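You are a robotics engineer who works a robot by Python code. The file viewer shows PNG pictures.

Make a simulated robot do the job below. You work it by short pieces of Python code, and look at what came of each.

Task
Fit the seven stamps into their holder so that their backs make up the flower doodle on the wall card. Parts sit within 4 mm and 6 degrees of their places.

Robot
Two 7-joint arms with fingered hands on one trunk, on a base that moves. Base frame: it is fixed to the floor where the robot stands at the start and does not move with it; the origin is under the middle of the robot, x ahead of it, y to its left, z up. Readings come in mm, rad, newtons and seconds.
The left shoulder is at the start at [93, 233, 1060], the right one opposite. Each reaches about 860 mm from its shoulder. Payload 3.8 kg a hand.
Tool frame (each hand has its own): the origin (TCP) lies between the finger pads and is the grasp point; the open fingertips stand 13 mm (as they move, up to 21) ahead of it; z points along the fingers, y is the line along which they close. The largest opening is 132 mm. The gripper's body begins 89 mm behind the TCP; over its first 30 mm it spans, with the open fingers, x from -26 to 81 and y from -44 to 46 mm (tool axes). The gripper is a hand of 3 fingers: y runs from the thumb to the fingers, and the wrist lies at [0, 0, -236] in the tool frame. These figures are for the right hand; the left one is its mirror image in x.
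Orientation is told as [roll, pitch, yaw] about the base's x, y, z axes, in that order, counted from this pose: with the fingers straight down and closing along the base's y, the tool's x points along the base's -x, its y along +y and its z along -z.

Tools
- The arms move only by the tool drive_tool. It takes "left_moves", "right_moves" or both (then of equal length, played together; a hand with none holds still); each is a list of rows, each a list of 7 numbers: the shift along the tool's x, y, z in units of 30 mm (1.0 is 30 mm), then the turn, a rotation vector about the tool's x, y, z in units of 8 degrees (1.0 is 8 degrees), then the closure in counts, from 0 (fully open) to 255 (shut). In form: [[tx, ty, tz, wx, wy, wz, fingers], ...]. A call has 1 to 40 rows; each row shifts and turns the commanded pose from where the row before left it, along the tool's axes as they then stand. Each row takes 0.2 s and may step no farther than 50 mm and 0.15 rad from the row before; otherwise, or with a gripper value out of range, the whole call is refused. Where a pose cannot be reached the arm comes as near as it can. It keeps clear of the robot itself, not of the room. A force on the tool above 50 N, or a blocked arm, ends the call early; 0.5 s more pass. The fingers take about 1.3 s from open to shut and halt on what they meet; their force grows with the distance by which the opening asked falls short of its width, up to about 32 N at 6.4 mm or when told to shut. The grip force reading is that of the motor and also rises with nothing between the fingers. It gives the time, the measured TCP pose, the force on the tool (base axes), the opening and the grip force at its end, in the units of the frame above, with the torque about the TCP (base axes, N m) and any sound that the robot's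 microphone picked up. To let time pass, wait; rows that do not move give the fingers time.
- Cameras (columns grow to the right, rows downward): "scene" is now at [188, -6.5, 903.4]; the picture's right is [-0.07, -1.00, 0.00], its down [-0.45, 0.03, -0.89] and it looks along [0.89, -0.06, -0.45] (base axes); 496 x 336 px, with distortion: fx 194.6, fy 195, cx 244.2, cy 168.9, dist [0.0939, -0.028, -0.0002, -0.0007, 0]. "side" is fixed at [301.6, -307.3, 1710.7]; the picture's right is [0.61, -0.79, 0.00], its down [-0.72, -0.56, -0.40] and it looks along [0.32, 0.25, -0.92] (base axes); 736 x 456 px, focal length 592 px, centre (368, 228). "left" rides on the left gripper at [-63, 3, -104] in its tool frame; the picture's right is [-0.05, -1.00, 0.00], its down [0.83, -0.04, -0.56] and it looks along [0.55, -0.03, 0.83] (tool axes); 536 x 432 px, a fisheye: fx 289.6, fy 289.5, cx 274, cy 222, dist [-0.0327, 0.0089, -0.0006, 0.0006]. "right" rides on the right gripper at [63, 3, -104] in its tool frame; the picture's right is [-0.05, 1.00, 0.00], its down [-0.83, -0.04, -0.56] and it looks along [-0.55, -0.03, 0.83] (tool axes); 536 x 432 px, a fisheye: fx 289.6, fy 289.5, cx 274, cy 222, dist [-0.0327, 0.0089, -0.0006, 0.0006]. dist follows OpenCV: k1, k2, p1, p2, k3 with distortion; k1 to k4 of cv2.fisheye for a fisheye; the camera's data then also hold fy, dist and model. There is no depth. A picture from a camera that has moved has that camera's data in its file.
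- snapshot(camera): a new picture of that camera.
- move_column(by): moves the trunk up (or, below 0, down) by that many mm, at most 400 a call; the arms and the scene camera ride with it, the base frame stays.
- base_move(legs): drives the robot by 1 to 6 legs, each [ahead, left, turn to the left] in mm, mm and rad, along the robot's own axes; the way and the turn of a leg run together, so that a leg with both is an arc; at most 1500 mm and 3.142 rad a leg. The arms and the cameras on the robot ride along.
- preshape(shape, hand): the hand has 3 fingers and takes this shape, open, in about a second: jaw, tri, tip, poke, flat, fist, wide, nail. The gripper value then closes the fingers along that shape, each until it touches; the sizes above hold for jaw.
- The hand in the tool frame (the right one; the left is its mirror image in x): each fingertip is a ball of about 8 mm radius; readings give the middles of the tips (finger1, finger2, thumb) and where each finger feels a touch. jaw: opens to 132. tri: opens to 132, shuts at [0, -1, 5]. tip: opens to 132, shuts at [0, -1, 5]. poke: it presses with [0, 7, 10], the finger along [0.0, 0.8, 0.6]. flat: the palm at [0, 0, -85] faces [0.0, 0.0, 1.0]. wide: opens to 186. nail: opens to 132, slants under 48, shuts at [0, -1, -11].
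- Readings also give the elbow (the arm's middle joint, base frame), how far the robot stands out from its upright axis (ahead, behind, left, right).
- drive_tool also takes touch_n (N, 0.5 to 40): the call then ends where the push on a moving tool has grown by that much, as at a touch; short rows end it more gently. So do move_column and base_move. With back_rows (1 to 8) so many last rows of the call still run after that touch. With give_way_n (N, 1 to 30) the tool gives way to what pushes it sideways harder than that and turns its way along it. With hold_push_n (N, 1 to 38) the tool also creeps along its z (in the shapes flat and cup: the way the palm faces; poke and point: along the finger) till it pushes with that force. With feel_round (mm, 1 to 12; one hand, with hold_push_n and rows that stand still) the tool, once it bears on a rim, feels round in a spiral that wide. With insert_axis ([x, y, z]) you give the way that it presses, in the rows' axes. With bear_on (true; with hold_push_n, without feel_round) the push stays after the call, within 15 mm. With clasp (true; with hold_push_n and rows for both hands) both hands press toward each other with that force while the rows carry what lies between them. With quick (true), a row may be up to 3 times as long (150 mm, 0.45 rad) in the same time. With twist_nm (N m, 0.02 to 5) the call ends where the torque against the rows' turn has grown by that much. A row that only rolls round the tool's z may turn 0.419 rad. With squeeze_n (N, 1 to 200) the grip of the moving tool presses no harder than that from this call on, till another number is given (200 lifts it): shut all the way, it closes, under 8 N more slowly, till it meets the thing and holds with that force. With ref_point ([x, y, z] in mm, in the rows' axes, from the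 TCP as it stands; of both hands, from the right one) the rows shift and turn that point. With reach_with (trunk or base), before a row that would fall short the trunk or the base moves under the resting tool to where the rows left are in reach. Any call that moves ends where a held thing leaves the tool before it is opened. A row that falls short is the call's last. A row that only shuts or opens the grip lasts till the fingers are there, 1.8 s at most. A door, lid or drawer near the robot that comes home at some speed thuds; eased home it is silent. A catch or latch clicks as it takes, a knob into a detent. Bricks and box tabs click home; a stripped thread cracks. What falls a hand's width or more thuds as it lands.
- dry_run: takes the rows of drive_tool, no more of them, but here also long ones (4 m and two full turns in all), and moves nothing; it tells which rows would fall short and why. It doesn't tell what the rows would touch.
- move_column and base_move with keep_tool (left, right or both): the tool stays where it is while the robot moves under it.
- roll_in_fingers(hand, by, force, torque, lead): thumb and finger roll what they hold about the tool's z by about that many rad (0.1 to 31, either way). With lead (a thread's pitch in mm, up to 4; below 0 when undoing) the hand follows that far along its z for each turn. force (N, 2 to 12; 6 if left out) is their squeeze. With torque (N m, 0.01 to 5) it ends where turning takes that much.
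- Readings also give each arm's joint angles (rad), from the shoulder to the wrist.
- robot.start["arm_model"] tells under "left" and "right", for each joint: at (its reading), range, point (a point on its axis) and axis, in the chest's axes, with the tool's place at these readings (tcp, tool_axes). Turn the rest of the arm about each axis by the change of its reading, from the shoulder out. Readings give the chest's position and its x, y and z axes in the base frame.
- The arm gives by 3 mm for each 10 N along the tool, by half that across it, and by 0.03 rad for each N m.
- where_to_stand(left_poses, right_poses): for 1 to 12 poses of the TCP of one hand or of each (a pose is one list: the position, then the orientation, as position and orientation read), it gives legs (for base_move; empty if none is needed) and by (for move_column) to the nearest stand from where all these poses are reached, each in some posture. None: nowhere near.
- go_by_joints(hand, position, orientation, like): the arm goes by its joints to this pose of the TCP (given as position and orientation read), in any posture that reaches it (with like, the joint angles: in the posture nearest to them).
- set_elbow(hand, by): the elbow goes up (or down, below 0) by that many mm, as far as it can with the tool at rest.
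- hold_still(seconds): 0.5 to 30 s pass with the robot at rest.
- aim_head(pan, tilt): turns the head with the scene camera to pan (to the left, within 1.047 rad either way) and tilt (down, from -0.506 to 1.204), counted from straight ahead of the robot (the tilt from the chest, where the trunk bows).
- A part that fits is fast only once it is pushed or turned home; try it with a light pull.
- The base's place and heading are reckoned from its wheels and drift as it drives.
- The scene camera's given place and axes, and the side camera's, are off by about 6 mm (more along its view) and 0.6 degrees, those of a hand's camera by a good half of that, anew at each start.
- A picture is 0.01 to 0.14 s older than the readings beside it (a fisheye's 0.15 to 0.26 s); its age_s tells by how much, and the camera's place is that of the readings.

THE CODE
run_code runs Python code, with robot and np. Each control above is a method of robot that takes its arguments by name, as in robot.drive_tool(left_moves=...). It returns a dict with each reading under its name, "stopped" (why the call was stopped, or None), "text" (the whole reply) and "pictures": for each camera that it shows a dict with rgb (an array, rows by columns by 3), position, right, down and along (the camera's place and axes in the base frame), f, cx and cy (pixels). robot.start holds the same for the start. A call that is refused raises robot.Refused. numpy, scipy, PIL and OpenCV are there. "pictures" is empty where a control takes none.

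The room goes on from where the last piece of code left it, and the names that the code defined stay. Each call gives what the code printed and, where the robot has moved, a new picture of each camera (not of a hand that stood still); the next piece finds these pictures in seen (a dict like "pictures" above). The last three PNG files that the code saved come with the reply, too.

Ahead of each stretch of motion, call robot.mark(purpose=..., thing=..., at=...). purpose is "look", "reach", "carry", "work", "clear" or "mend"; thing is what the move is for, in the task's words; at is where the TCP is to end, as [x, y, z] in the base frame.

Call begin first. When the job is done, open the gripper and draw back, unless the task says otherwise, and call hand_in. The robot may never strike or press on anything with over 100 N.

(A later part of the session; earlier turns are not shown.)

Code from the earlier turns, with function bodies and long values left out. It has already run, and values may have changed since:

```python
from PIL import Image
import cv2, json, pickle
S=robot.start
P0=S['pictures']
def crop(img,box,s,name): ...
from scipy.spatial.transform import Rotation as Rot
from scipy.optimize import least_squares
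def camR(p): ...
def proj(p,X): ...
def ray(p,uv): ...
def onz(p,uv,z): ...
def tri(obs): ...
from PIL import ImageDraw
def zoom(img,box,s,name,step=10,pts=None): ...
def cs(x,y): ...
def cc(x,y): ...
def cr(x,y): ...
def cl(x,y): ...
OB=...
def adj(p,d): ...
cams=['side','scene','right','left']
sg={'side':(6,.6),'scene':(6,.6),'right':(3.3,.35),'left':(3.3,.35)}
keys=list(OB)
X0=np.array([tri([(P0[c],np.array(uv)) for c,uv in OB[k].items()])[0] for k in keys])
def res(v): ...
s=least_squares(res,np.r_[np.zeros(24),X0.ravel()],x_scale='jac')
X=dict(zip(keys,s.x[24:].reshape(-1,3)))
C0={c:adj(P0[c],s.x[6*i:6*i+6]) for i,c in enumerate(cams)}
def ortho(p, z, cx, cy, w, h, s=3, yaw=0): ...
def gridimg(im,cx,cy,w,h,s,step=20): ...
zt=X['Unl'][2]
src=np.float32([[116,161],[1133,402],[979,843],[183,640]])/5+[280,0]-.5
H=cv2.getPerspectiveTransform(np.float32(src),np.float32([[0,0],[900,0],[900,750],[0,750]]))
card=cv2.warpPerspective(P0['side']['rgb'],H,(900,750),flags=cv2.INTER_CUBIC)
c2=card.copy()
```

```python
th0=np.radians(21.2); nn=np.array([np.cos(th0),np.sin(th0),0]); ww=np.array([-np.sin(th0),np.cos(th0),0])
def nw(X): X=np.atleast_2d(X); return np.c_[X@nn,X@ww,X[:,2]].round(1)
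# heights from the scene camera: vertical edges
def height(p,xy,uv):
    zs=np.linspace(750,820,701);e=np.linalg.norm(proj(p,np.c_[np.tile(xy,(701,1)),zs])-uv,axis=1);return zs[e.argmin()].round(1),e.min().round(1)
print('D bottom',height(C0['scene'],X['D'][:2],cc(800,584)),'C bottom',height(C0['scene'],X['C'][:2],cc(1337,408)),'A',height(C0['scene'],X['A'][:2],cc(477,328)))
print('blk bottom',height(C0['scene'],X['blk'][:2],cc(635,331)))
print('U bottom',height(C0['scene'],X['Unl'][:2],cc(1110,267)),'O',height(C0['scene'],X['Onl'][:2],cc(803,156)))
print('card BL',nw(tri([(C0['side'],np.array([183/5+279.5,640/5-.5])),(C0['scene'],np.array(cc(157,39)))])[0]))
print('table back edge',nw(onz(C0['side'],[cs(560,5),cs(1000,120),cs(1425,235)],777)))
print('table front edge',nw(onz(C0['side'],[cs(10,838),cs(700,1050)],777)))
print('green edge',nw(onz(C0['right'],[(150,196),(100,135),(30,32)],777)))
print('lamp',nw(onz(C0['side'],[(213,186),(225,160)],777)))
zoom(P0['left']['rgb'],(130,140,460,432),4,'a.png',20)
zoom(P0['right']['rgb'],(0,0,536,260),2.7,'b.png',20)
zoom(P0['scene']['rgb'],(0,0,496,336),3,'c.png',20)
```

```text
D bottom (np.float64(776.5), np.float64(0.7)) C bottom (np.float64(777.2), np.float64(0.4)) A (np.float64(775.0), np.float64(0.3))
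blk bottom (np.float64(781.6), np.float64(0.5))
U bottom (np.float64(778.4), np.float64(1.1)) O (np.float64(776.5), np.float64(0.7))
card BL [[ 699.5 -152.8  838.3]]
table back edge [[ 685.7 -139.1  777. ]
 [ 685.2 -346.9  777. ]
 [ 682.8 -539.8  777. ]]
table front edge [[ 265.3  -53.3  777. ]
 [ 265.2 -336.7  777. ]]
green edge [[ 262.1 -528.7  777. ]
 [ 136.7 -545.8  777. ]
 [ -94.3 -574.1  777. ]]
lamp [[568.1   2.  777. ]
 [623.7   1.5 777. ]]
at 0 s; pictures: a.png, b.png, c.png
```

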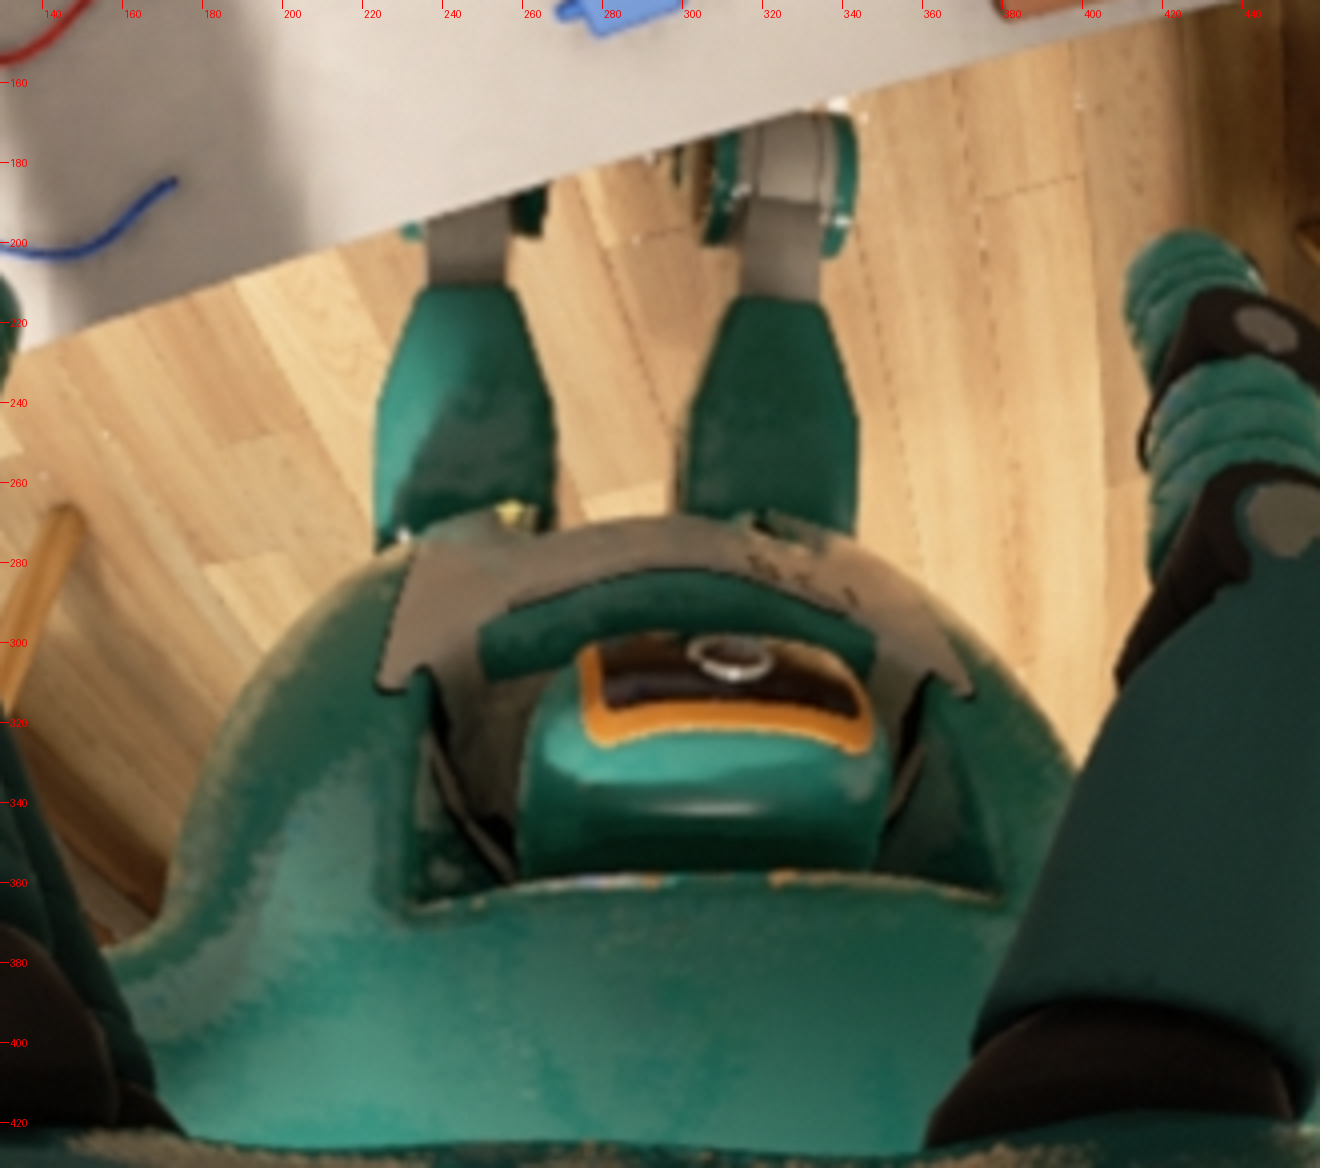

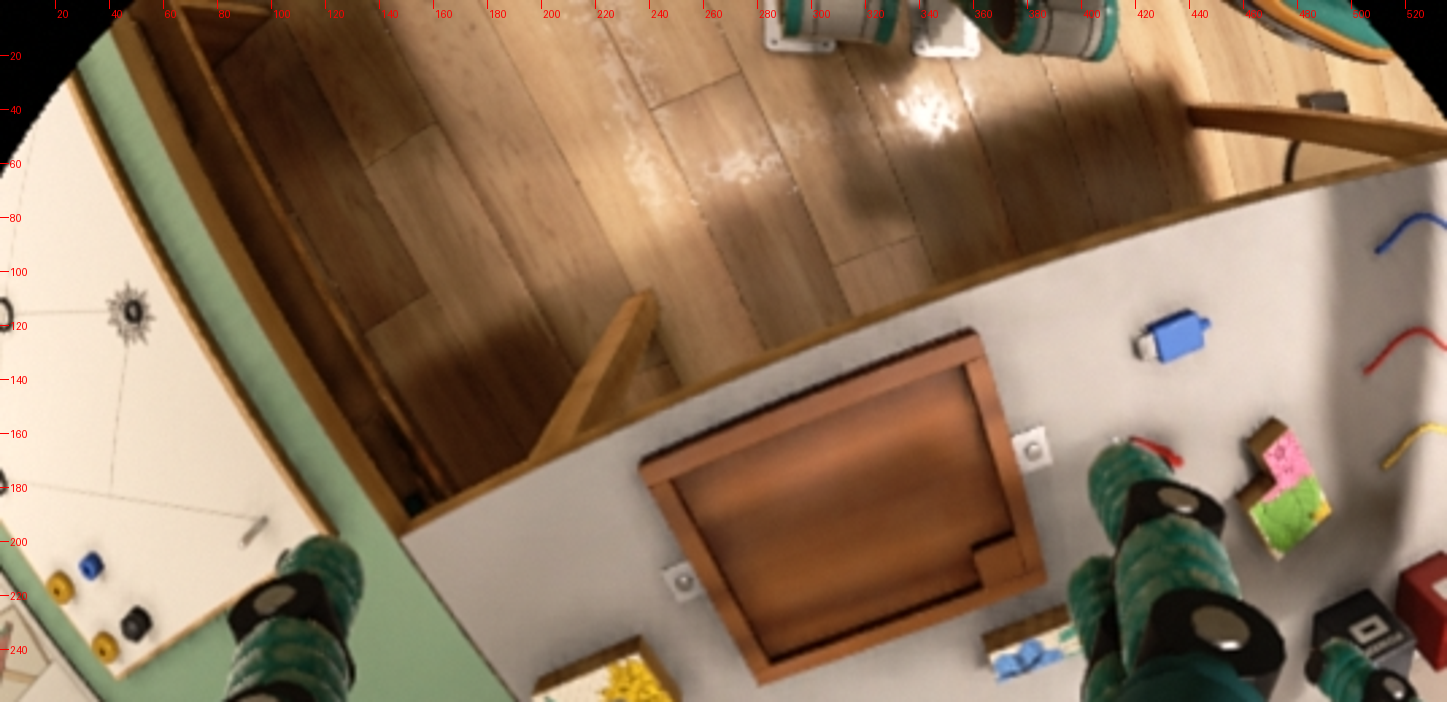

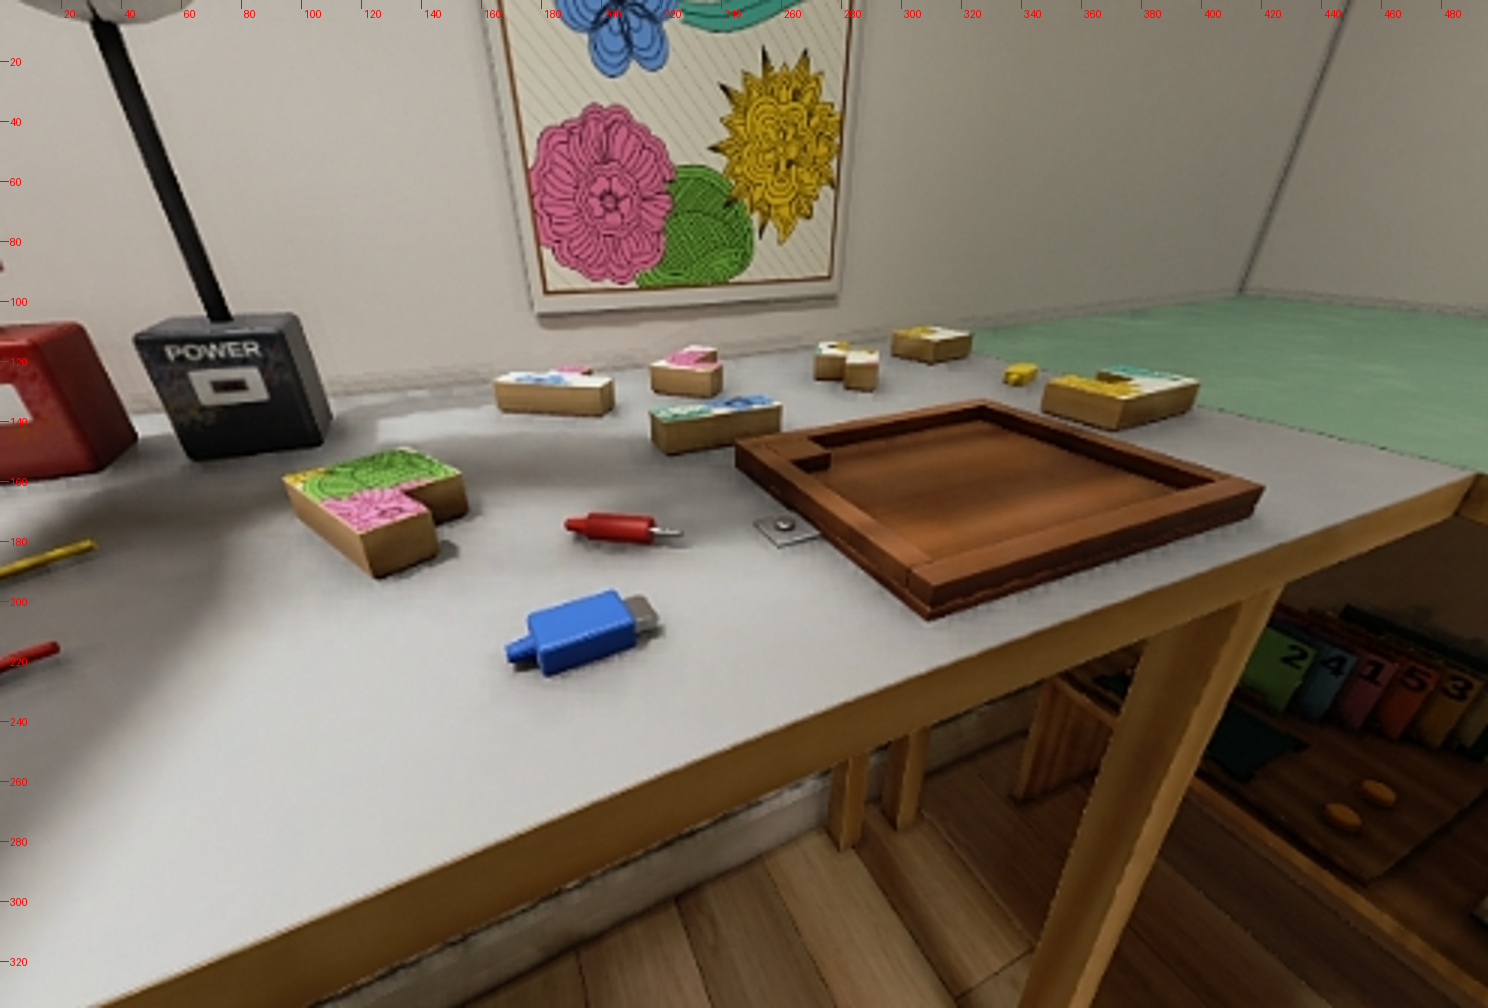

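```python
PITCH=26.0
POLY={'I':[(1,0),(4,0),(4,1),(1,1)],
'T':[(0,1),(3,1),(3,2),(2,2),(2,3),(1,3),(1,2),(0,2)],
'S':[(3,1),(5,1),(5,2),(4,2),(4,3),(2,3),(2,2),(3,2)],
'U':[(4,0),(6,0),(6,3),(4,3),(4,2),(5,2),(5,1),(4,1)],
'L':[(0,2),(1,2),(1,4),(2,4),(2,5),(0,5)],
'P':[(1,3),(4,3),(4,5),(2,5),(2,4),(1,4)],
'O':[(4,3),(6,3),(6,5),(4,5)]}
def loc(cv,p=None):
    p=p or PITCH
    cv=np.atleast_2d(np.array(cv,float));return np.c_[(2.5-cv[:,1])*p,(3-cv[:,0])*p]  # north, west
def R2(a): return np.array([[np.cos(a),-np.sin(a)],[np.sin(a),np.cos(a)]])
def place(pose,l): return np.atleast_2d(l)@R2(pose[2]).T+pose[:2]
def o2w(u,v): return np.array([540-(v-650)/2.5,-90-(u-750)/2.5])
pk={'I':{(1,0):(672,680),(4,0):(503,753),(4,1):(478,692),(1,1):(655,625)},
'T':{(0,1):(391,562),(3,1):(202,516),(3,2):(213,451),(1,3):(358,417),(2,3):(293,404)},
'S':{(3,1):(803,340),(5,1):(837,215),(5,2):(900,230),(4,3):(945,315),(2,3):(909,439),(2,2):(847,426)},
'U':{(4,0):(1322,521),(6,0):(1373,638),(6,3):(1195,715),(4,3):(1143,600)},
'L':{(0,2):(543,229),(1,2):(603,256),(2,4):(609,402),(2,5):(582,461),(0,5):(464,408)},
'O':{(4,3):(1034,124),(6,3):(1149,62),(6,5):(1207,177),(4,5):(1092,238)}}
def fit2(L,W):
    L=np.array(L);W=np.array(W);a=L-L.mean(0);b=W-W.mean(0)
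    an=np.arctan2((a[:,0]*b[:,1]-a[:,1]*b[:,0]).sum(),(a*b).sum());t=W.mean(0)-R2(an)@L.mean(0)
    ps=np.r_[t,an];return ps,np.abs(place(ps,L)-W).max()
POSE={}
for k,d in pk.items():
    POSE[k],e=fit2(loc(list(d)),[o2w(*v) for v in d.values()]);print(k,POSE[k][:2].round(1),np.degrees(POSE[k][2]).round(1),e.round(1))
d={(4,3):cl(325,217),(4,5):cl(193,100),(2,5):cl(66,237),(1,3):cl(325,350),(1,4):cl(256,408)}
d={(4,3):cl(193,100),(4,5):cl(325,217),(1,3):cl(256,408)}
for nm,uv in dict(a=cl(193,100),b=cl(325,217),c=cl(66,237),d=cl(325,350),e=cl(256,408),f=cl(260,285)).items(): print(nm,onz(C0['left'],uv,796.4).round(1))
d={(4,3):cl(66,237),(4,5):cl(193,100),(2,5):cl(325,217),(2,4):cl(260,285),(1,4):cl(325,350),(1,3):cl(256,408)}
POSE['P'],e=fit2(loc(list(d)),onz(C0['left'],list(d.values()),796.4)[:,:2]);print(POSE['P'],np.degrees(POSE['P'][2]),e)
HP=np.r_[np.mean([X[k][:2] for k in 'ABCD'],0),th0];print(HP)

AM=S['arm_model']
def fk(h,q):
    m=AM[h];R=np.eye(3);t=np.zeros(3);pts=[]
    for i in range(7):
        a=np.array(m['axis'][i]);p=np.array(m['point'][i]);Ri=Rot.from_rotvec(a/np.linalg.norm(a)*(q[i]-m['at'][i])).as_matrix()
        pts.append(R@p+t);t=t+R@(p-Ri@p);R=R@Ri
    return R@np.array(m['tcp'])+t,R@np.array(m['tool_axes']).T,pts
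CH=np.array(S['chest axes']).T;CP=np.array(S['chest position'])
RD=np.diag([-1.,1,-1])
def Rz(a): return Rot.from_euler('z',a).as_matrix()
def Rtool(o): return Rot.from_euler('xyz',o).as_matrix()@RD
for h in ['left','right']:
    p,R,_=fk(h,S[h+'_joint angles']);print(CH@p+CP,(CH@R).round(2))
```

```text
I [568.4  10.6] -158.2 3.0
T [631.8 120.8] 166.8 1.0
S [ 653.  -148.4] 74.3 1.9
U [ 589.8 -248.6] -66.3 0.9
L [664.4 -73.2] -24.1 0.3
O [ 750.5 -174.1] 27.5 0.6
a [[468.3 133.8 796.4]]
b [[432.6  96.6 796.4]]
c [[430.8 170.4 796.4]]
d [[394.3  95.7 796.4]]
e [[377.5 115.1 796.4]]
f [[413.3 114.1 796.4]]
[403.72282482 160.60929114   2.36729778] 135.63617142307413 0.9303883343479811
[ 4.42254666e+02 -1.43576825e+02  3.70009801e-01]
[ 368.51301184   49.63053052 1017.76165788] [[-1. -0. -0.]
 [-0.  1. -0.]
 [ 0. -0. -1.]]
[ 309.74274185 -204.9948202  1041.32115992] [[-1.  0. -0.]
 [ 0.  1.  0.]
 [ 0.  0. -1.]]
at 0 s; pictures: none, as the robot has not moved
```

```python
def ik(h,pos,R,base=(0,0,0),q0=None,tries=6,ch=None,cp=None):
    ch=CH if ch is None else ch; cp=CP if cp is None else cp
    B=Rz(base[2]);pc=ch.T@(B.T@(np.array(pos)-[base[0],base[1],0])-cp);Rc=ch.T@B.T@R
    rg=np.array(AM[h]['range']);lo=rg[:,0]+.04;hi=rg[:,1]-.04
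    q0=np.clip(np.array(AM[h]['at'] if q0 is None else q0),lo+1e-3,hi-1e-3)
    def f(q):
        p,Rr,_=fk(h,q);return np.r_[(p-pc),200*Rot.from_matrix(Rr@Rc.T).as_rotvec(),1.0*(q-q0)]
    s=least_squares(f,q0,bounds=(lo,hi),max_nfev=40)
    return s.x,np.linalg.norm(s.fun[:6])
# grip: (col,row) of the TCP, direction of the fingers relative to card north (deg), width
GR={'L':((0.5,3.2),90),'T':((1.5,2.0),0),'P':((2.85,4.0),0),'S':((4.4,1.5),0),'O':((5,4),180),'U':((5,0.65),-90),'I':((2.5,.5),0)}
def gp(k,pose,g=None):
    g=g or GR[k];xy=place(pose,loc(g[0]))[0];return xy,pose[2]+np.radians(g[1])-np.pi/2
for k in GR:
    a,b=gp(k,POSE[k]),gp(k,HP);print(k,a[0].round(),round(np.degrees(a[1])),b[0].round(),round(np.degrees(b[1])),nw(np.r_[a[0],0]))
def test(base,asg):
    out=[]
    for k,h in asg:
        a,b=gp(k,POSE[k]),gp(k,HP)
        r=[]
        for (xy,ps) in (a,b):
            best=None
            for q7 in (-2,0,2):
                q0=np.array(AM[h]['at']);q0[6]=q7
                q,e=ik(h,np.r_[xy,805],Rz(ps)@RD,base,q0)
                if best is None or e<best[1]-.5:best=(q,e)
            r.append(f"e{best[1]:.0f} q4={best[0][3]:.2f} q6={best[0][5]:.2f} q7={best[0][6]:.2f}")
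        print('  ',k,h,r)
asg=[('L','left'),('T','left'),('P','left'),('S','left'),('I','left'),('O','right'),('U','right'),('S','right'),('I','right')]
for n_,w_,hd in [(0,0,0),(20,-130,10),(0,-200,21),(10,-170,10)]:
    b=n_*nn+w_*ww;base=(b[0],b[1],np.radians(hd));print(n_,w_,hd,np.round(base,2));test(base,asg)
```

```text
L [674.  -6.] -24 [402. -90.] 21 [[ 626.4 -249.9    0. ]]
T [610.  86.] 77 [ 440. -103.] -69 [[ 600.  -140.6    0. ]]
P [429. 131.] 46 [ 404. -154.] -69 [[447.1 -33.4   0. ]]
S [ 695. -133.] -16 [ 480. -168.] -69 [[ 599.8 -375.6    0. ]]
O [ 740. -238.] 118 [ 425. -206.] 111 [[ 603.7 -489.6    0. ]]
U [ 561. -314.] -246 [ 506. -175.] -159 [[ 410.1 -495.4    0. ]]
I [525. -21.] -248 [ 486. -113.] -69 [[ 481.9 -209.2    0. ]]
0 0 0 [0. 0. 0.]
   L left ['e4 q4=0.20 q6=1.52 q7=-1.50', 'e0 q4=1.73 q6=1.56 q7=0.52']
   T left ['e0 q4=1.25 q6=1.53 q7=0.70', 'e0 q4=1.55 q6=1.53 q7=-1.19']
   P left ['e0 q4=2.13 q6=1.55 q7=0.66', 'e0 q4=1.48 q6=1.52 q7=-1.10']
   S left ['e53 q4=0.19 q6=1.32 q7=-1.20', 'e0 q4=1.11 q6=1.51 q7=-1.39']
   I left ['e0 q4=1.46 q6=1.54 q7=1.68', 'e0 q4=1.33 q6=1.52 q7=-1.35']
   O right ['e125 q4=1.34 q6=0.91 q7=0.07', 'e0 q4=2.06 q6=1.00 q7=0.72']
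   U right ['e0 q4=1.40 q6=1.22 q7=0.11', 'e25 q4=1.80 q6=1.25 q7=-0.92']
   S right ['e136 q4=1.56 q6=0.88 q7=2.63', 'e18 q4=1.88 q6=1.27 q7=-2.42']
   I right ['e119 q4=1.97 q6=0.92 q7=0.83', 'e52 q4=1.94 q6=1.14 q7=-2.34']
20 -130 10 [  65.66 -113.97    0.17]
   L left ['e0 q4=0.98 q6=1.52 q7=-1.23', 'e0 q4=2.09 q6=1.62 q7=0.57']
   T left ['e0 q4=1.49 q6=1.54 q7=0.65', 'e0 q4=1.94 q6=1.57 q7=-1.12']
   P left ['e0 q4=2.28 q6=1.51 q7=0.45', 'e0 q4=1.91 q6=1.56 q7=-0.98']
   S left ['e9 q4=0.19 q6=1.51 q7=-1.31', 'e0 q4=1.62 q6=1.53 q7=-1.23']
   I left ['e0 q4=1.78 q6=1.56 q7=1.68', 'e0 q4=1.75 q6=1.55 q7=-1.27']
   O right ['e65 q4=1.43 q6=1.11 q7=0.33', 'e0 q4=2.34 q6=1.14 q7=1.33']
   U right ['e0 q4=1.95 q6=0.87 q7=0.49', 'e20 q4=2.08 q6=1.25 q7=-0.47']
   S right ['e97 q4=1.67 q6=1.00 q7=2.92', 'e21 q4=2.16 q6=1.24 q7=-1.96']
   I right ['e124 q4=2.10 q6=0.90 q7=1.14', 'e58 q4=2.16 q6=1.11 q7=-1.95']
0 -200 21 [  72.32 -186.46    0.37]
   L left ['e0 q4=0.70 q6=1.52 q7=-1.51', 'e0 q4=2.09 q6=1.62 q7=0.35']
   T left ['e0 q4=1.26 q6=1.53 q7=0.39', 'e0 q4=1.93 q6=1.57 q7=-1.32']
   P left ['e0 q4=2.10 q6=1.52 q7=0.16', 'e0 q4=1.96 q6=1.56 q7=-1.15']
   S left ['e18 q4=0.19 q6=1.48 q7=-1.44', 'e0 q4=1.64 q6=1.53 q7=-1.39']
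   I left ['e0 q4=1.68 q6=1.55 q7=1.45', 'e0 q4=1.73 q6=1.55 q7=-1.45']
   O right ['e28 q4=1.37 q6=1.25 q7=0.45', 'e1 q4=2.38 q6=1.27 q7=1.61']
   U right ['e0 q4=2.13 q6=0.77 q7=0.70', 'e12 q4=2.11 q6=1.28 q7=-0.25']
   S right ['e69 q4=1.59 q6=1.09 q7=2.96', 'e17 q4=2.19 q6=1.25 q7=-1.73']
   I right ['e115 q4=2.06 q6=0.93 q7=1.29', 'e53 q4=2.15 q6=1.13 q7=-1.76']
10 -170 10 [  70.8  -154.88    0.17]
   L left ['e0 q4=1.09 q6=1.53 q7=-1.25', 'e0 q4=2.20 q6=1.63 q7=0.54']
   T left ['e0 q4=1.53 q6=1.53 q7=0.58', 'e0 q4=2.05 q6=1.58 q7=-1.14']
   P left ['e0 q4=2.29 q6=1.45 q7=0.33', 'e0 q4=2.04 q6=1.58 q7=-0.98']
   S left ['e0 q4=0.50 q6=1.53 q7=-1.21', 'e0 q4=1.75 q6=1.55 q7=-1.22']
   I left ['e0 q4=1.86 q6=1.56 q7=1.63', 'e0 q4=1.86 q6=1.56 q7=-1.28']
   O right ['e81 q4=1.51 q6=1.06 q7=0.42', 'e22 q4=2.34 q6=1.23 q7=1.37']
   U right ['e0 q4=1.94 q6=0.97 q7=0.66', 'e46 q4=2.11 q6=1.16 q7=-0.43']
   S right ['e119 q4=1.72 q6=0.93 q7=2.96', 'e48 q4=2.18 q6=1.15 q7=-1.92']
   I right ['e153 q4=2.12 q6=0.82 q7=1.17', 'e85 q4=2.18 q6=1.02 q7=-1.92']
at 0 s; pictures: none, as the robot has not moved
```

```python
def wrap(a): return (a+np.pi)%(2*np.pi)-np.pi
def P6(k,pose,z=805,g=None):
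    xy,ps=gp(k,pose,g);return [float(xy[0]),float(xy[1]),z,0.,0.,float(wrap(ps))]
for lk,rk in [('LTPSI','OU'),('LTPI','OU'),('LTPI','SOU')]:
    r=robot.where_to_stand(left_poses=[P6(k,p) for k in lk for p in (POSE[k],HP)],right_poses=[P6(k,p) for k in rk for p in (POSE[k],HP)])
    print(lk,rk,r['text'])
def ikm(h,pos,R,base,n=12,seed=0):
    rs=np.random.RandomState(seed);out=[]
    for i in range(n):
        q0=np.array(AM[h]['at'])+rs.randn(7)*[.8,.8,.8,.3,.6,.3,1.5]
        q,e=ik(h,pos,R,base,q0)
        if e<2: out.append(q)
    return np.array(out)
b=10*nn-170*ww;base=(b[0],b[1],np.radians(10))
for k in 'OUS':
    for p in (POSE[k],HP):
        xy,ps=gp(k,p);print(k);print(ikm('right',np.r_[xy,805],Rz(ps)@RD,base).round(2)[:4])
```

```text
LTPSI OU legs: [[150.0, -225.0, 0.0], [0.0, 0.0, 0.262]]
by: -100.0
LTPI OU legs: [[150.0, -225.0, 0.0], [0.0, 0.0, 0.262]]
by: -100.0
LTPI SOU legs: [[150.0, -225.0, 0.0], [0.0, 0.0, 0.262]]
by: -100.0
O
[[ 1.76  0.84 -0.96  1.15 -1.79  1.7   0.34]]
O
[]
U
[[-0.48  2.53  0.78  1.94 -1.15  0.97  0.66]
 [ 1.38  1.28 -0.74  2.08 -1.65  1.71  0.84]
 [-0.48  2.53  0.78  1.94 -1.15  0.97  0.66]
 [-0.48  2.53  0.78  1.94 -1.15  0.97  0.66]]
U
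[]
S
[]
S
[]
at 0 s; pictures: scene, side
```

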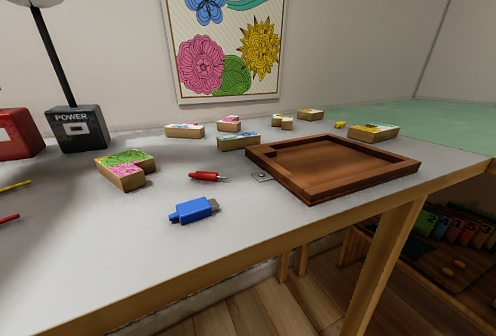

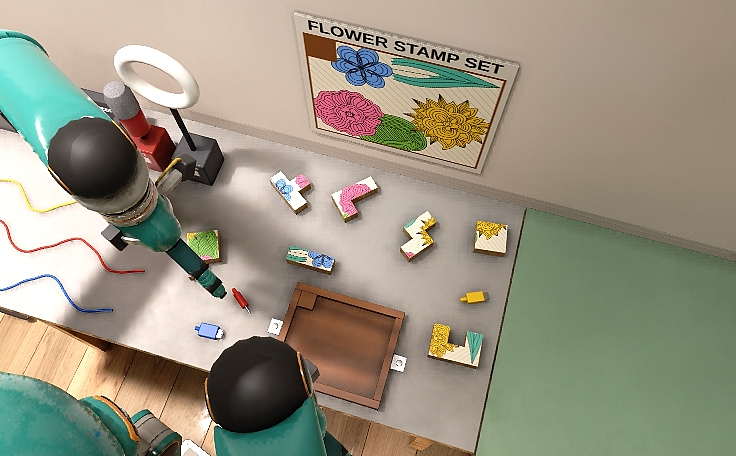

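```python
def rows_between(p0,R0,p1,R1,g):
    d=R0.T@(np.array(p1)-p0)/30;w=Rot.from_matrix(R0.T@R1).as_rotvec()/np.radians(8)
    return [*map(float,d),*map(float,w),g]
def dry(h,wps,base=(0,0,0),st=None):
    st=st or S
    p=np.array(st[h+'_position']);R=Rtool(st[h+'_orientation']);rows=[]
    B=Rz(base[2])
    for (pos,ps) in wps:
        p1=B.T@(np.array(pos)-[base[0],base[1],0]);R1=B.T@Rz(ps)@RD
        rows.append(rows_between(p,R,p1,R1,0));p,R=p1,R1
    return robot.dry_run(**{h+'_moves':rows})['text']
def pp(k,g=None,up=860):
    a,b=gp(k,POSE[k],g),gp(k,HP,g);m=a[1]+wrap(b[1]-a[1])/2
    return [(np.r_[a[0],up],a[1]),(np.r_[a[0],803],a[1]),(np.r_[a[0],up],a[1]),(np.r_[(a[0]+b[0])/2,up],m),(np.r_[b[0],up],b[1]),(np.r_[b[0],807],b[1]),(np.r_[b[0],up],b[1])]
b=10*nn-170*ww;base=(b[0],b[1],np.radians(10))
for k in 'LTPSI': print(k,dry('left',pp(k),base))
print('OU',dry('right',[(np.r_[520,-300,920],np.radians(60))]+pp('O')+pp('U'),base))
```

```text
L every row is in reach
left fingertips at the last pose, as now bent (base frame): [[334.0, 80.0, 855.0], [311.0, 75.0, 855.0], [352.0, -69.0, 856.0]]
T every row is in reach
left fingertips at the last pose, as now bent (base frame): [[448.0, -12.0, 855.0], [443.0, 12.0, 855.0], [299.0, -29.0, 856.0]]
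P every row is in reach
left fingertips at the last pose, as now bent (base frame): [[403.0, -56.0, 855.0], [399.0, -33.0, 855.0], [255.0, -74.0, 857.0]]
S every row is in reach
left fingertips at the last pose, as now bent (base frame): [[475.0, -83.0, 855.0], [470.0, -60.0, 855.0], [327.0, -100.0, 856.0]]
I left hand would fall short: row 5, 6, 7 (row 5: joint 1, 7 at its end (1 is at the shoulder); short by 41.0 mm and 1.274 rad; another posture of the arm reaches the last pose; with reach_with the robot looks for a place from which the rows are in reach)
left fingertips at the last pose, as now bent (base frame): [[491.0, -30.0, 855.0], [486.0, -6.0, 855.0], [342.0, -47.0, 856.0]]
OU right hand would fall short: row 2, 3, 4, 5, 6, 7, 8, 13, 14, 15 (row 2: joint 2 at its end (1 is at the shoulder); short by 124.0 mm and 0.541 rad; another posture of the arm reaches the last pose; with reach_with the robot looks for a place from which the rows are in reach)
right fingertips at the last pose, as now bent (base frame): [[451.0, -165.0, 855.0], [428.0, -170.0, 855.0], [411.0, -21.0, 857.0]]
at 0 s; pictures: scene, side
```

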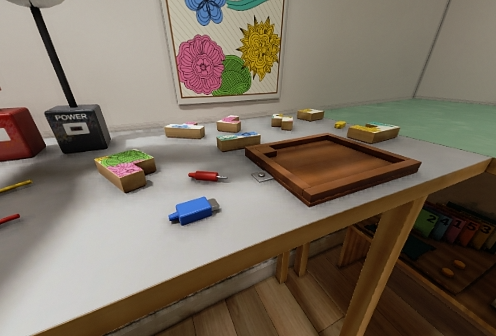

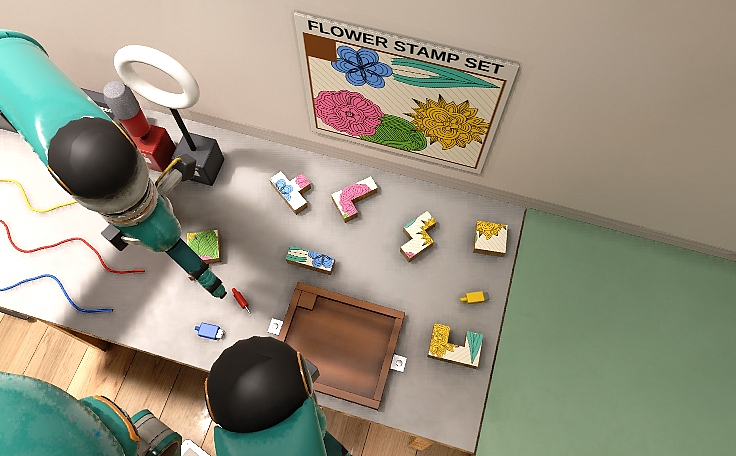

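```python
zoom(P0['side']['rgb'],(80,20,260,200),6,'a.png')
print('stem base',tri([(C0['side'],np.array([193,150.])),(C0['scene'],np.array([223/3,320/3]))]))
print('stem top',tri([(C0['side'],np.array([174,110.])),(C0['scene'],np.array([104/3,22/3]))]))
b=np.array([80,-150]);base=(80,-150,np.radians(4))
for k in 'LTPS': print(k,dry('left',pp(k),base).split('\n')[0])
qm=np.array([2.0,0.91,-0.99,1.7,-1.4,1.75,0.5])
for h,ks in (('left','LTPSI'),('right','OU')):
  for k in ks:
    for p in (POSE[k],HP):
        xy,ps=gp(k,p)
        best=None
        for q7 in (-1.5,0,1.5):
            qm[6]=q7;q,e=ik(h,np.r_[xy,805],Rz(ps)@RD,base,qm)
            if best is None or e<best[1]-.5:best=(q,e)
        q,e=best;el=Rz(base[2])@(CH@fk(h,q)[2][3]+CP)+[80,-150,0]
        print(h,k,q.round(2),round(e,1),el.round())
```

```text
stem base (array([543.54671639, 244.7049053 , 841.52247001]), [array([1.1, 0.3]), array([-1.5, -0.4])])
stem top (array([540.90915297, 240.21930086, 966.03231561]), [array([-0.8, -0.2]), array([1.2, 0.5])])
L every row is in reach
T every row is in reach
P every row is in reach
S every row is in reach
left L [ 1.87  0.78 -1.17  1.32 -1.66  1.62 -1.12] 0.0 [ 460.  202. 1031.]
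left L [ 1.77  0.74 -1.13  2.31 -1.66  1.73  0.65] 0.0 [456. 201. 996.]
left T [ 1.71  1.1  -1.07  1.7  -1.63  1.62  0.67] 0.0 [ 403.  301. 1028.]
left T [ 1.83  0.74 -1.18  2.16 -1.65  1.67 -1.03] 0.0 [ 461.  195. 1014.]
left P [ 1.61  1.6  -1.12  2.41 -1.55  1.42  0.38] 0.0 [ 283.  388. 1086.]
left P [ 1.89  0.56 -1.21  2.14 -1.66  1.68 -0.86] 0.0 [ 475.  135. 1011.]
left S [ 2.01  0.4  -1.22  0.91 -1.67  1.59 -0.98] 0.0 [ 480.   74. 1037.]
left S [ 1.91  0.55 -1.22  1.88 -1.66  1.66 -1.11] 0.0 [ 476.  130. 1019.]
left I [ 1.69  0.93 -1.02  1.99 -1.68  1.72  1.72] 0.0 [ 429.  259. 1000.]
left I [ 1.85  0.71 -1.19  1.99 -1.65  1.66 -1.17] 0.0 [ 465.  185. 1018.]
right O [ 1.89  0.72 -1.14  1.04 -1.69  1.62  0.3 ] 0.0 [ 508. -427. 1030.]
right O [ 1.69  0.89 -1.06  2.36 -1.65  1.74  1.51] 0.0 [ 486. -495.  995.]
right U [ 1.66  1.24 -1.06  2.03 -1.6   1.59  0.83] 0.0 [ 437. -585. 1037.]
right U [ 1.79  0.84 -1.13  2.04 -1.65  1.67 -0.3 ] 0.0 [ 496. -472. 1013.]
at 0 s; pictures: scene, side, a.png
```

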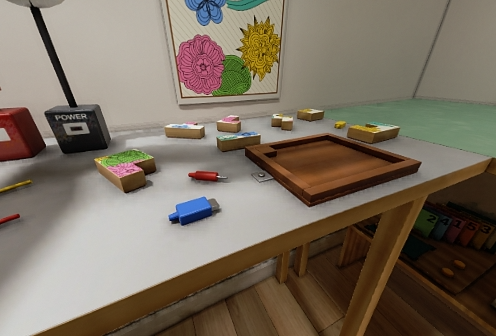

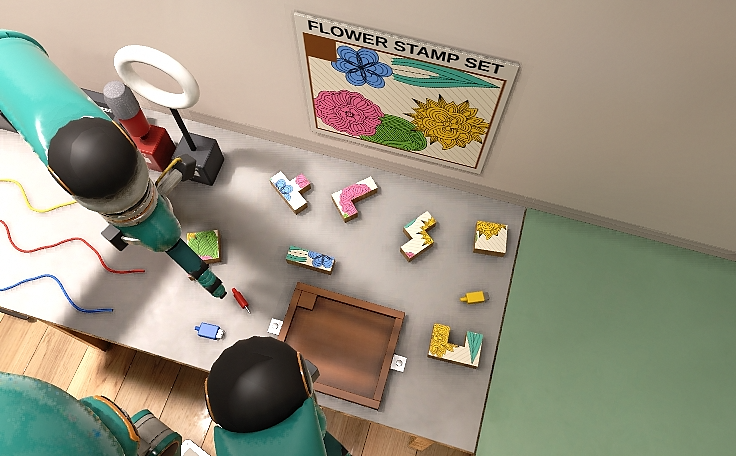

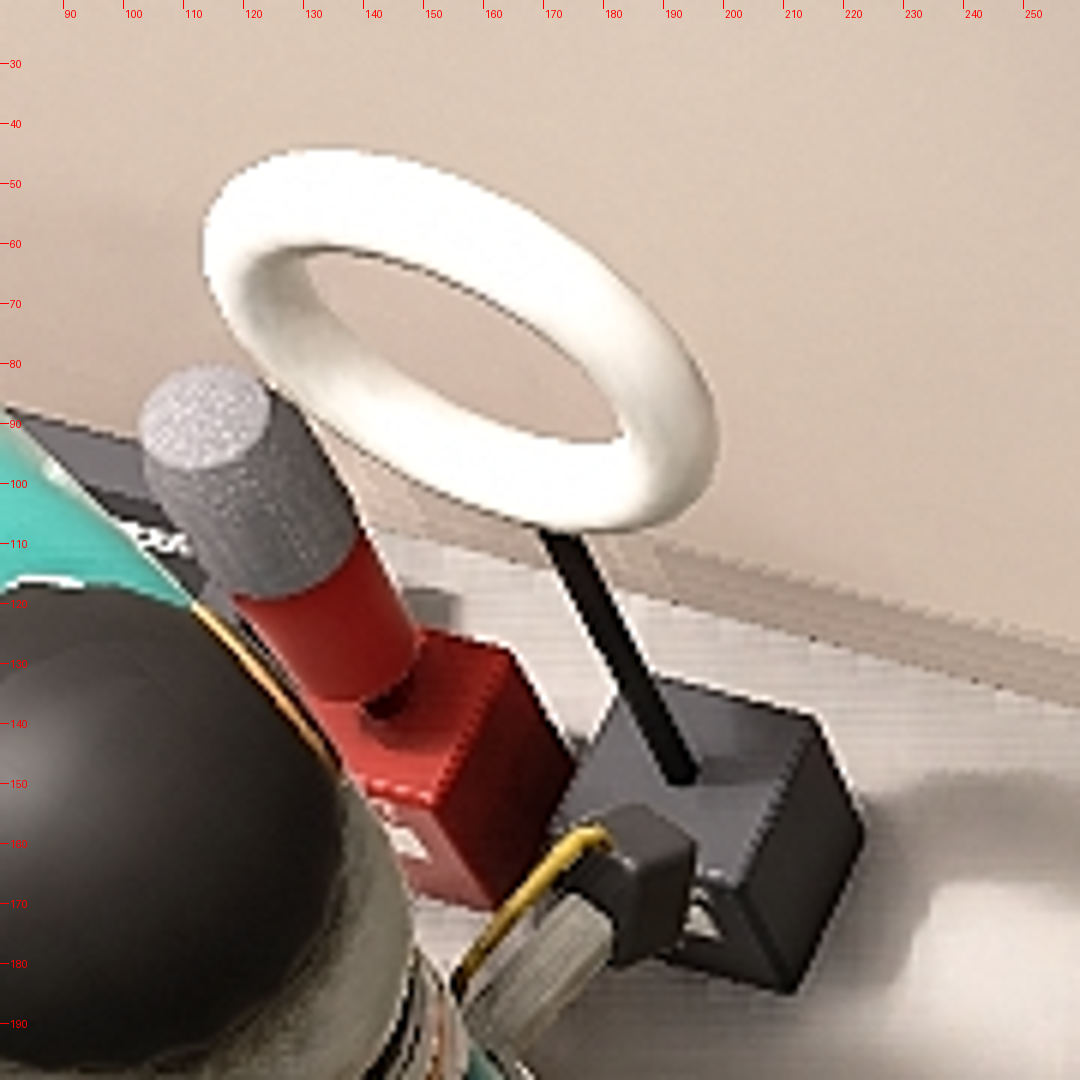

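```python
GR={'L':((0.66,3.5),180),'T':((1.5,2.0),0),'I':((3.38,.5),0),'P':((2.9,4.0),180),'O':((5,4),180),'U':((5.5,1.5),-90),'S':((3.34,2.0),180)}
def psi(a): return a%(2*np.pi)
for base in [(-15,-60,np.radians(30)),(-30,-70,np.radians(34))]:
  print(base);B=Rz(base[2]);o=np.array([base[0],base[1],0])
  print('left tcp',B@S['left_position']+o,'shoulder',B@[93,-233,1060]+o)
  for k in GR:
    for p,z in ((POSE[k],808),(POSE[k],880),(HP,812),(HP,880)):
        xy,ps=gp(k,p);ps=psi(ps)
        qm=np.array([1.7,1.1,-1.1,1.7,-1.6,1.6,np.clip(np.radians(160)-ps,-2.8,2.8)])
        q,e=ik('right',np.r_[xy,z],Rz(ps)@RD,base,qm)
        el=B@(CH@fk('right',q)[2][3]+CP)+o
        print(k,xy.round(),z,round(np.degrees(ps)),q.round(2),round(e,1),el.round())
```

```text
(-15, -60, np.float64(0.5235987755982988))
left tcp [ 279.05356638  168.08428289 1017.5       ] shoulder [ 182.04036255 -215.28391908 1060.        ]
L [666.  -7.] 808 66 [ 1.74  1.13 -1.09  1.32 -1.62  1.6   1.52] 0.0 [ 504. -258. 1038.]
L [666.  -7.] 880 66 [ 1.85  1.15 -1.06  1.3  -1.57  1.73  1.51] 0.0 [ 504. -254. 1069.]
L [396. -96.] 812 111 [ 1.02  1.19 -0.31  2.47 -1.62  1.97  1.49] 3.9 [ 450. -367.  936.]
L [396. -96.] 880 111 [ 1.33  1.42 -0.43  2.47 -1.33  1.83  1.54] 0.1 [ 465. -375. 1034.]
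T [610.  86.] 808 77 [ 1.81  0.94 -1.12  1.33 -1.65  1.62  1.54] 0.0 [ 505. -194. 1032.]
T [610.  86.] 880 77 [ 1.92  0.96 -1.09  1.31 -1.59  1.74  1.54] 0.0 [ 505. -190. 1066.]
T [ 440. -103.] 812 291 [ 1.57  1.63 -1.06  2.39 -1.52  1.43 -1.81] 0.0 [ 448. -399. 1088.]
T [ 440. -103.] 880 291 [ 1.72  1.67 -0.98  2.37 -1.32  1.56 -1.84] 0.0 [ 441. -402. 1113.]
I [516.   0.] 808 112 [ 1.67  1.25 -1.06  1.94 -1.59  1.59  1.22] 0.0 [ 496. -298. 1040.]
I [516.   0.] 880 112 [ 1.8   1.28 -1.01  1.92 -1.46  1.71  1.22] 0.0 [ 496. -295. 1073.]
I [ 494. -134.] 812 291 [ 1.56  1.73 -1.11  2.24 -1.48  1.38 -2.06] 0.0 [ 429. -421. 1104.]
I [ 494. -134.] 880 291 [ 1.69  1.77 -1.03  2.22 -1.33  1.53 -2.09] 0.0 [ 421. -424. 1122.]
P [430. 131.] 808 226 [ 1.82  0.82 -1.13  1.82 -1.65  1.66 -0.46] 0.0 [ 500. -158. 1019.]
P [430. 131.] 880 226 [ 1.95  0.85 -1.09  1.81 -1.51  1.74 -0.45] 0.0 [ 501. -154. 1064.]
P [ 405. -155.] 812 111 [ 0.69  1.37 -0.    2.47 -1.55  1.85  1.27] 10.3 [ 409. -440.  967.]
P [ 405. -155.] 880 111 [ 0.52  1.93  0.22  2.47 -1.21  1.45  1.22] 0.2 [ 382. -452. 1143.]
O [ 740. -238.] 808 118 [ 1.55  1.48 -1.05  1.11 -1.49  1.52  0.06] 0.0 [ 470. -366. 1058.]
O [ 740. -238.] 880 118 [ 1.69  1.5  -1.03  1.08 -1.51  1.68  0.05] 0.0 [ 470. -363. 1083.]
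O [ 425. -206.] 812 111 [ 0.43  2.53 -0.37  2.47 -1.12  0.63  0.8 ] 1.5 [ 332. -366. 1282.]
O [ 425. -206.] 880 111 [ 1.03  2.35 -0.57  2.47 -1.08  1.1   0.82] 0.2 [ 300. -448. 1240.]
U [ 541. -299.] 808 114 [ 1.6   2.13 -1.43  2.07 -1.35  1.16  0.42] 0.0 [ 334. -482. 1158.]
U [ 541. -299.] 880 114 [ 1.74  2.19 -1.34  2.05 -1.26  1.39  0.39] 0.0 [ 316. -490. 1162.]
U [ 490. -195.] 812 201 [ 1.58  1.95 -1.23  2.3  -1.44  1.25 -0.66] 0.0 [ 380. -458. 1138.]
U [ 490. -195.] 880 201 [ 1.72  2.   -1.15  2.27 -1.28  1.43 -0.7 ] 0.0 [ 366. -465. 1149.]
S [ 665. -138.] 808 164 [ 1.57  1.48 -1.06  1.52 -1.51  1.51 -0.33] 0.0 [ 471. -365. 1062.]
S [ 665. -138.] 880 164 [ 1.69  1.5  -1.01  1.5  -1.47  1.67 -0.34] 0.0 [ 470. -363. 1085.]
S [ 458. -147.] 812 111 [ 1.57  1.81 -1.14  2.39 -1.49  1.33  1.15] 0.0 [ 413. -435. 1117.]
S [ 458. -147.] 880 111 [ 1.71  1.86 -1.05  2.36 -1.29  1.48  1.11] 0.0 [ 402. -440. 1135.]
(-30, -70, np.float64(0.5934119456780721))
left tcp [ 247.42691138  178.04082092 1017.5       ] shoulder [ 177.39244076 -211.16081438 1060.        ]
L [666.  -7.] 808 66 [ 1.7   1.21 -1.08  1.3  -1.6   1.59  1.5 ] 0.0 [ 499. -256. 1041.]
L [666.  -7.] 880 66 [ 1.82  1.23 -1.05  1.28 -1.57  1.72  1.49] 0.0 [ 499. -251. 1071.]
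L [396. -96.] 812 111 [ 0.91  1.22 -0.18  2.47 -1.62  1.97  1.47] 1.6 [ 442. -369.  935.]
L [396. -96.] 880 111 [ 1.43  1.66 -0.61  2.47 -1.29  1.63  1.46] 0.1 [ 446. -390. 1092.]
T [610.  86.] 808 77 [ 1.78  1.02 -1.11  1.33 -1.64  1.61  1.53] 0.0 [ 501. -192. 1034.]
T [610.  86.] 880 77 [ 1.9   1.04 -1.08  1.31 -1.58  1.74  1.52] 0.0 [ 501. -188. 1067.]
T [ 440. -103.] 812 291 [ 1.57  1.72 -1.1   2.38 -1.5   1.38 -1.84] 0.0 [ 440. -397. 1103.]
T [ 440. -103.] 880 291 [ 1.71  1.77 -1.01  2.36 -1.31  1.52 -1.88] 0.0 [ 431. -401. 1124.]
I [516.   0.] 808 112 [ 1.64  1.33 -1.06  1.94 -1.57  1.56  1.2 ] 0.0 [ 491. -297. 1048.]
I [516.   0.] 880 112 [ 1.77  1.36 -1.01  1.92 -1.45  1.69  1.2 ] 0.0 [ 490. -295. 1078.]
I [ 494. -134.] 812 291 [ 1.56  1.82 -1.15  2.23 -1.46  1.33 -2.09] 0.0 [ 422. -416. 1117.]
I [ 494. -134.] 880 291 [ 1.69  1.86 -1.07  2.21 -1.31  1.49 -2.12] 0.0 [ 412. -421. 1133.]
P [430. 131.] 808 226 [ 1.79  0.91 -1.12  1.83 -1.65  1.65 -0.47] 0.0 [ 496. -159. 1022.]
P [430. 131.] 880 226 [ 1.93  0.94 -1.08  1.81 -1.51  1.74 -0.47] 0.0 [ 497. -155. 1065.]
P [ 405. -155.] 812 111 [-0.03  1.88  0.48  2.47 -1.47  1.31  1.25] 0.3 [ 391. -445. 1122.]
P [ 405. -155.] 880 111 [ 0.68  2.53 -0.28  2.47 -0.92  0.89  0.87] 0.7 [ 305. -377. 1290.]
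O [ 740. -238.] 808 118 [ 1.51  1.54 -1.06  1.08 -1.45  1.5   0.04] 0.0 [ 467. -359. 1063.]
O [ 740. -238.] 880 118 [ 1.65  1.56 -1.04  1.05 -1.48  1.66  0.03] 0.0 [ 467. -356. 1087.]
O [ 425. -206.] 812 111 [ 0.52  2.53 -0.51  2.47 -1.12  0.62  0.79] 0.5 [ 328. -363. 1283.]
O [ 425. -206.] 880 111 [ 1.28  2.33 -0.82  2.47 -1.13  1.18  0.84] 0.2 [ 301. -458. 1219.]
U [ 541. -299.] 808 114 [ 1.62  2.19 -1.49  2.05 -1.33  1.14  0.39] 0.0 [ 331. -475. 1163.]
U [ 541. -299.] 880 114 [ 1.76  2.25 -1.39  2.03 -1.25  1.38  0.37] 0.0 [ 312. -485. 1164.]
U [ 490. -195.] 812 201 [ 1.59  2.03 -1.29  2.28 -1.43  1.22 -0.69] 0.0 [ 374. -452. 1148.]
U [ 490. -195.] 880 201 [ 1.73  2.08 -1.2   2.26 -1.27  1.41 -0.73] 0.0 [ 358. -460. 1156.]
S [ 665. -138.] 808 164 [ 1.54  1.55 -1.07  1.5  -1.48  1.48 -0.36] 0.0 [ 466. -360. 1070.]
S [ 665. -138.] 880 164 [ 1.66  1.58 -1.02  1.48 -1.45  1.64 -0.36] 0.0 [ 464. -359. 1091.]
S [ 458. -147.] 812 111 [ 1.58  1.9  -1.19  2.37 -1.47  1.28  1.12] 0.0 [ 405. -430. 1130.]
S [ 458. -147.] 880 111 [ 1.72  1.95 -1.1   2.35 -1.28  1.45  1.07] 0.0 [ 392. -437. 1144.]
at 0 s; pictures: none, as the robot has not moved
```

```python
LOG=[]  # (tag, readings, pictures)
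def keep(tag,r,pics=None):
    global ST
    ST=r
    LOG.append((tag,{k:v for k,v in r.items() if k!='pictures'},pics if pics is not None else r.get('pictures',{})))
def show(r,h='right'):
    print('stopped',r['stopped'])
    for k in ['position','orientation','contact_force','wrist_torque','opening','finger_force','fingertips','joint angles','elbow']: print(' ',k,r.get(h+'_'+k))
keep('start',S)
robot.mark(purpose='reach',thing='stamps and holder',at=[325,-92,1041])
r=robot.base_move(legs=[[-63,-52,0.506]])
keep('base',r);print(r['text'])
```

```text
clock: 2.1
left_position: [253.3, 153.1, 1017.3]
left_orientation: [0.0, 0.0, 0.494]
left_contact_force: [0.3, 0.7, 0.9]
left_wrist_torque: [0.0, 0.03, 0.0]
left_opening: 131.7
left_finger_force: 0.1
left_shape: jaw
left_fingertips: [[-12.0, 73.6, 5.8], [11.7, 73.9, 4.5], [0.2, -75.7, 3.6]]
left_joint angles: [2.264, 0.908, -0.988, 2.005, -1.107, 1.84, 0.147]
left_elbow: [132.7, 413.4, 1159.3]
right_position: [322.2, -97.6, 1040.8]
right_orientation: [-0.001, 0.0, 0.494]
right_contact_force: [0.3, -0.1, -0.8]
right_wrist_torque: [0.01, -0.02, 0.01]
right_opening: 132.1
right_finger_force: 0.1
right_shape: jaw
right_fingertips: [[11.5, 73.6, 5.3], [-12.5, 74.0, 5.3], [0.1, -75.2, 3.5]]
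right_joint angles: [0.571, 2.463, 0.546, 2.185, -0.574, 1.445, 2.513]
right_elbow: [268.2, -391.6, 1289.5]
trunk travel left (down, up): [-350.0, 132.0]
robot x, y, heading: [-49.8, -63.7, 0.495]
stands out: [456.0, 280.0, 399.0, 514.0]
chest position: [-6.8, -42.4, 1050.3]
chest axes: [[0.7695, 0.4147, -0.4857], [-0.4743, 0.8803, 0.0001], [0.4276, 0.2303, 0.8741]]
head pan, tilt: [-0.068, 0.464]
at 2 s; pictures: scene, right, left, side
```

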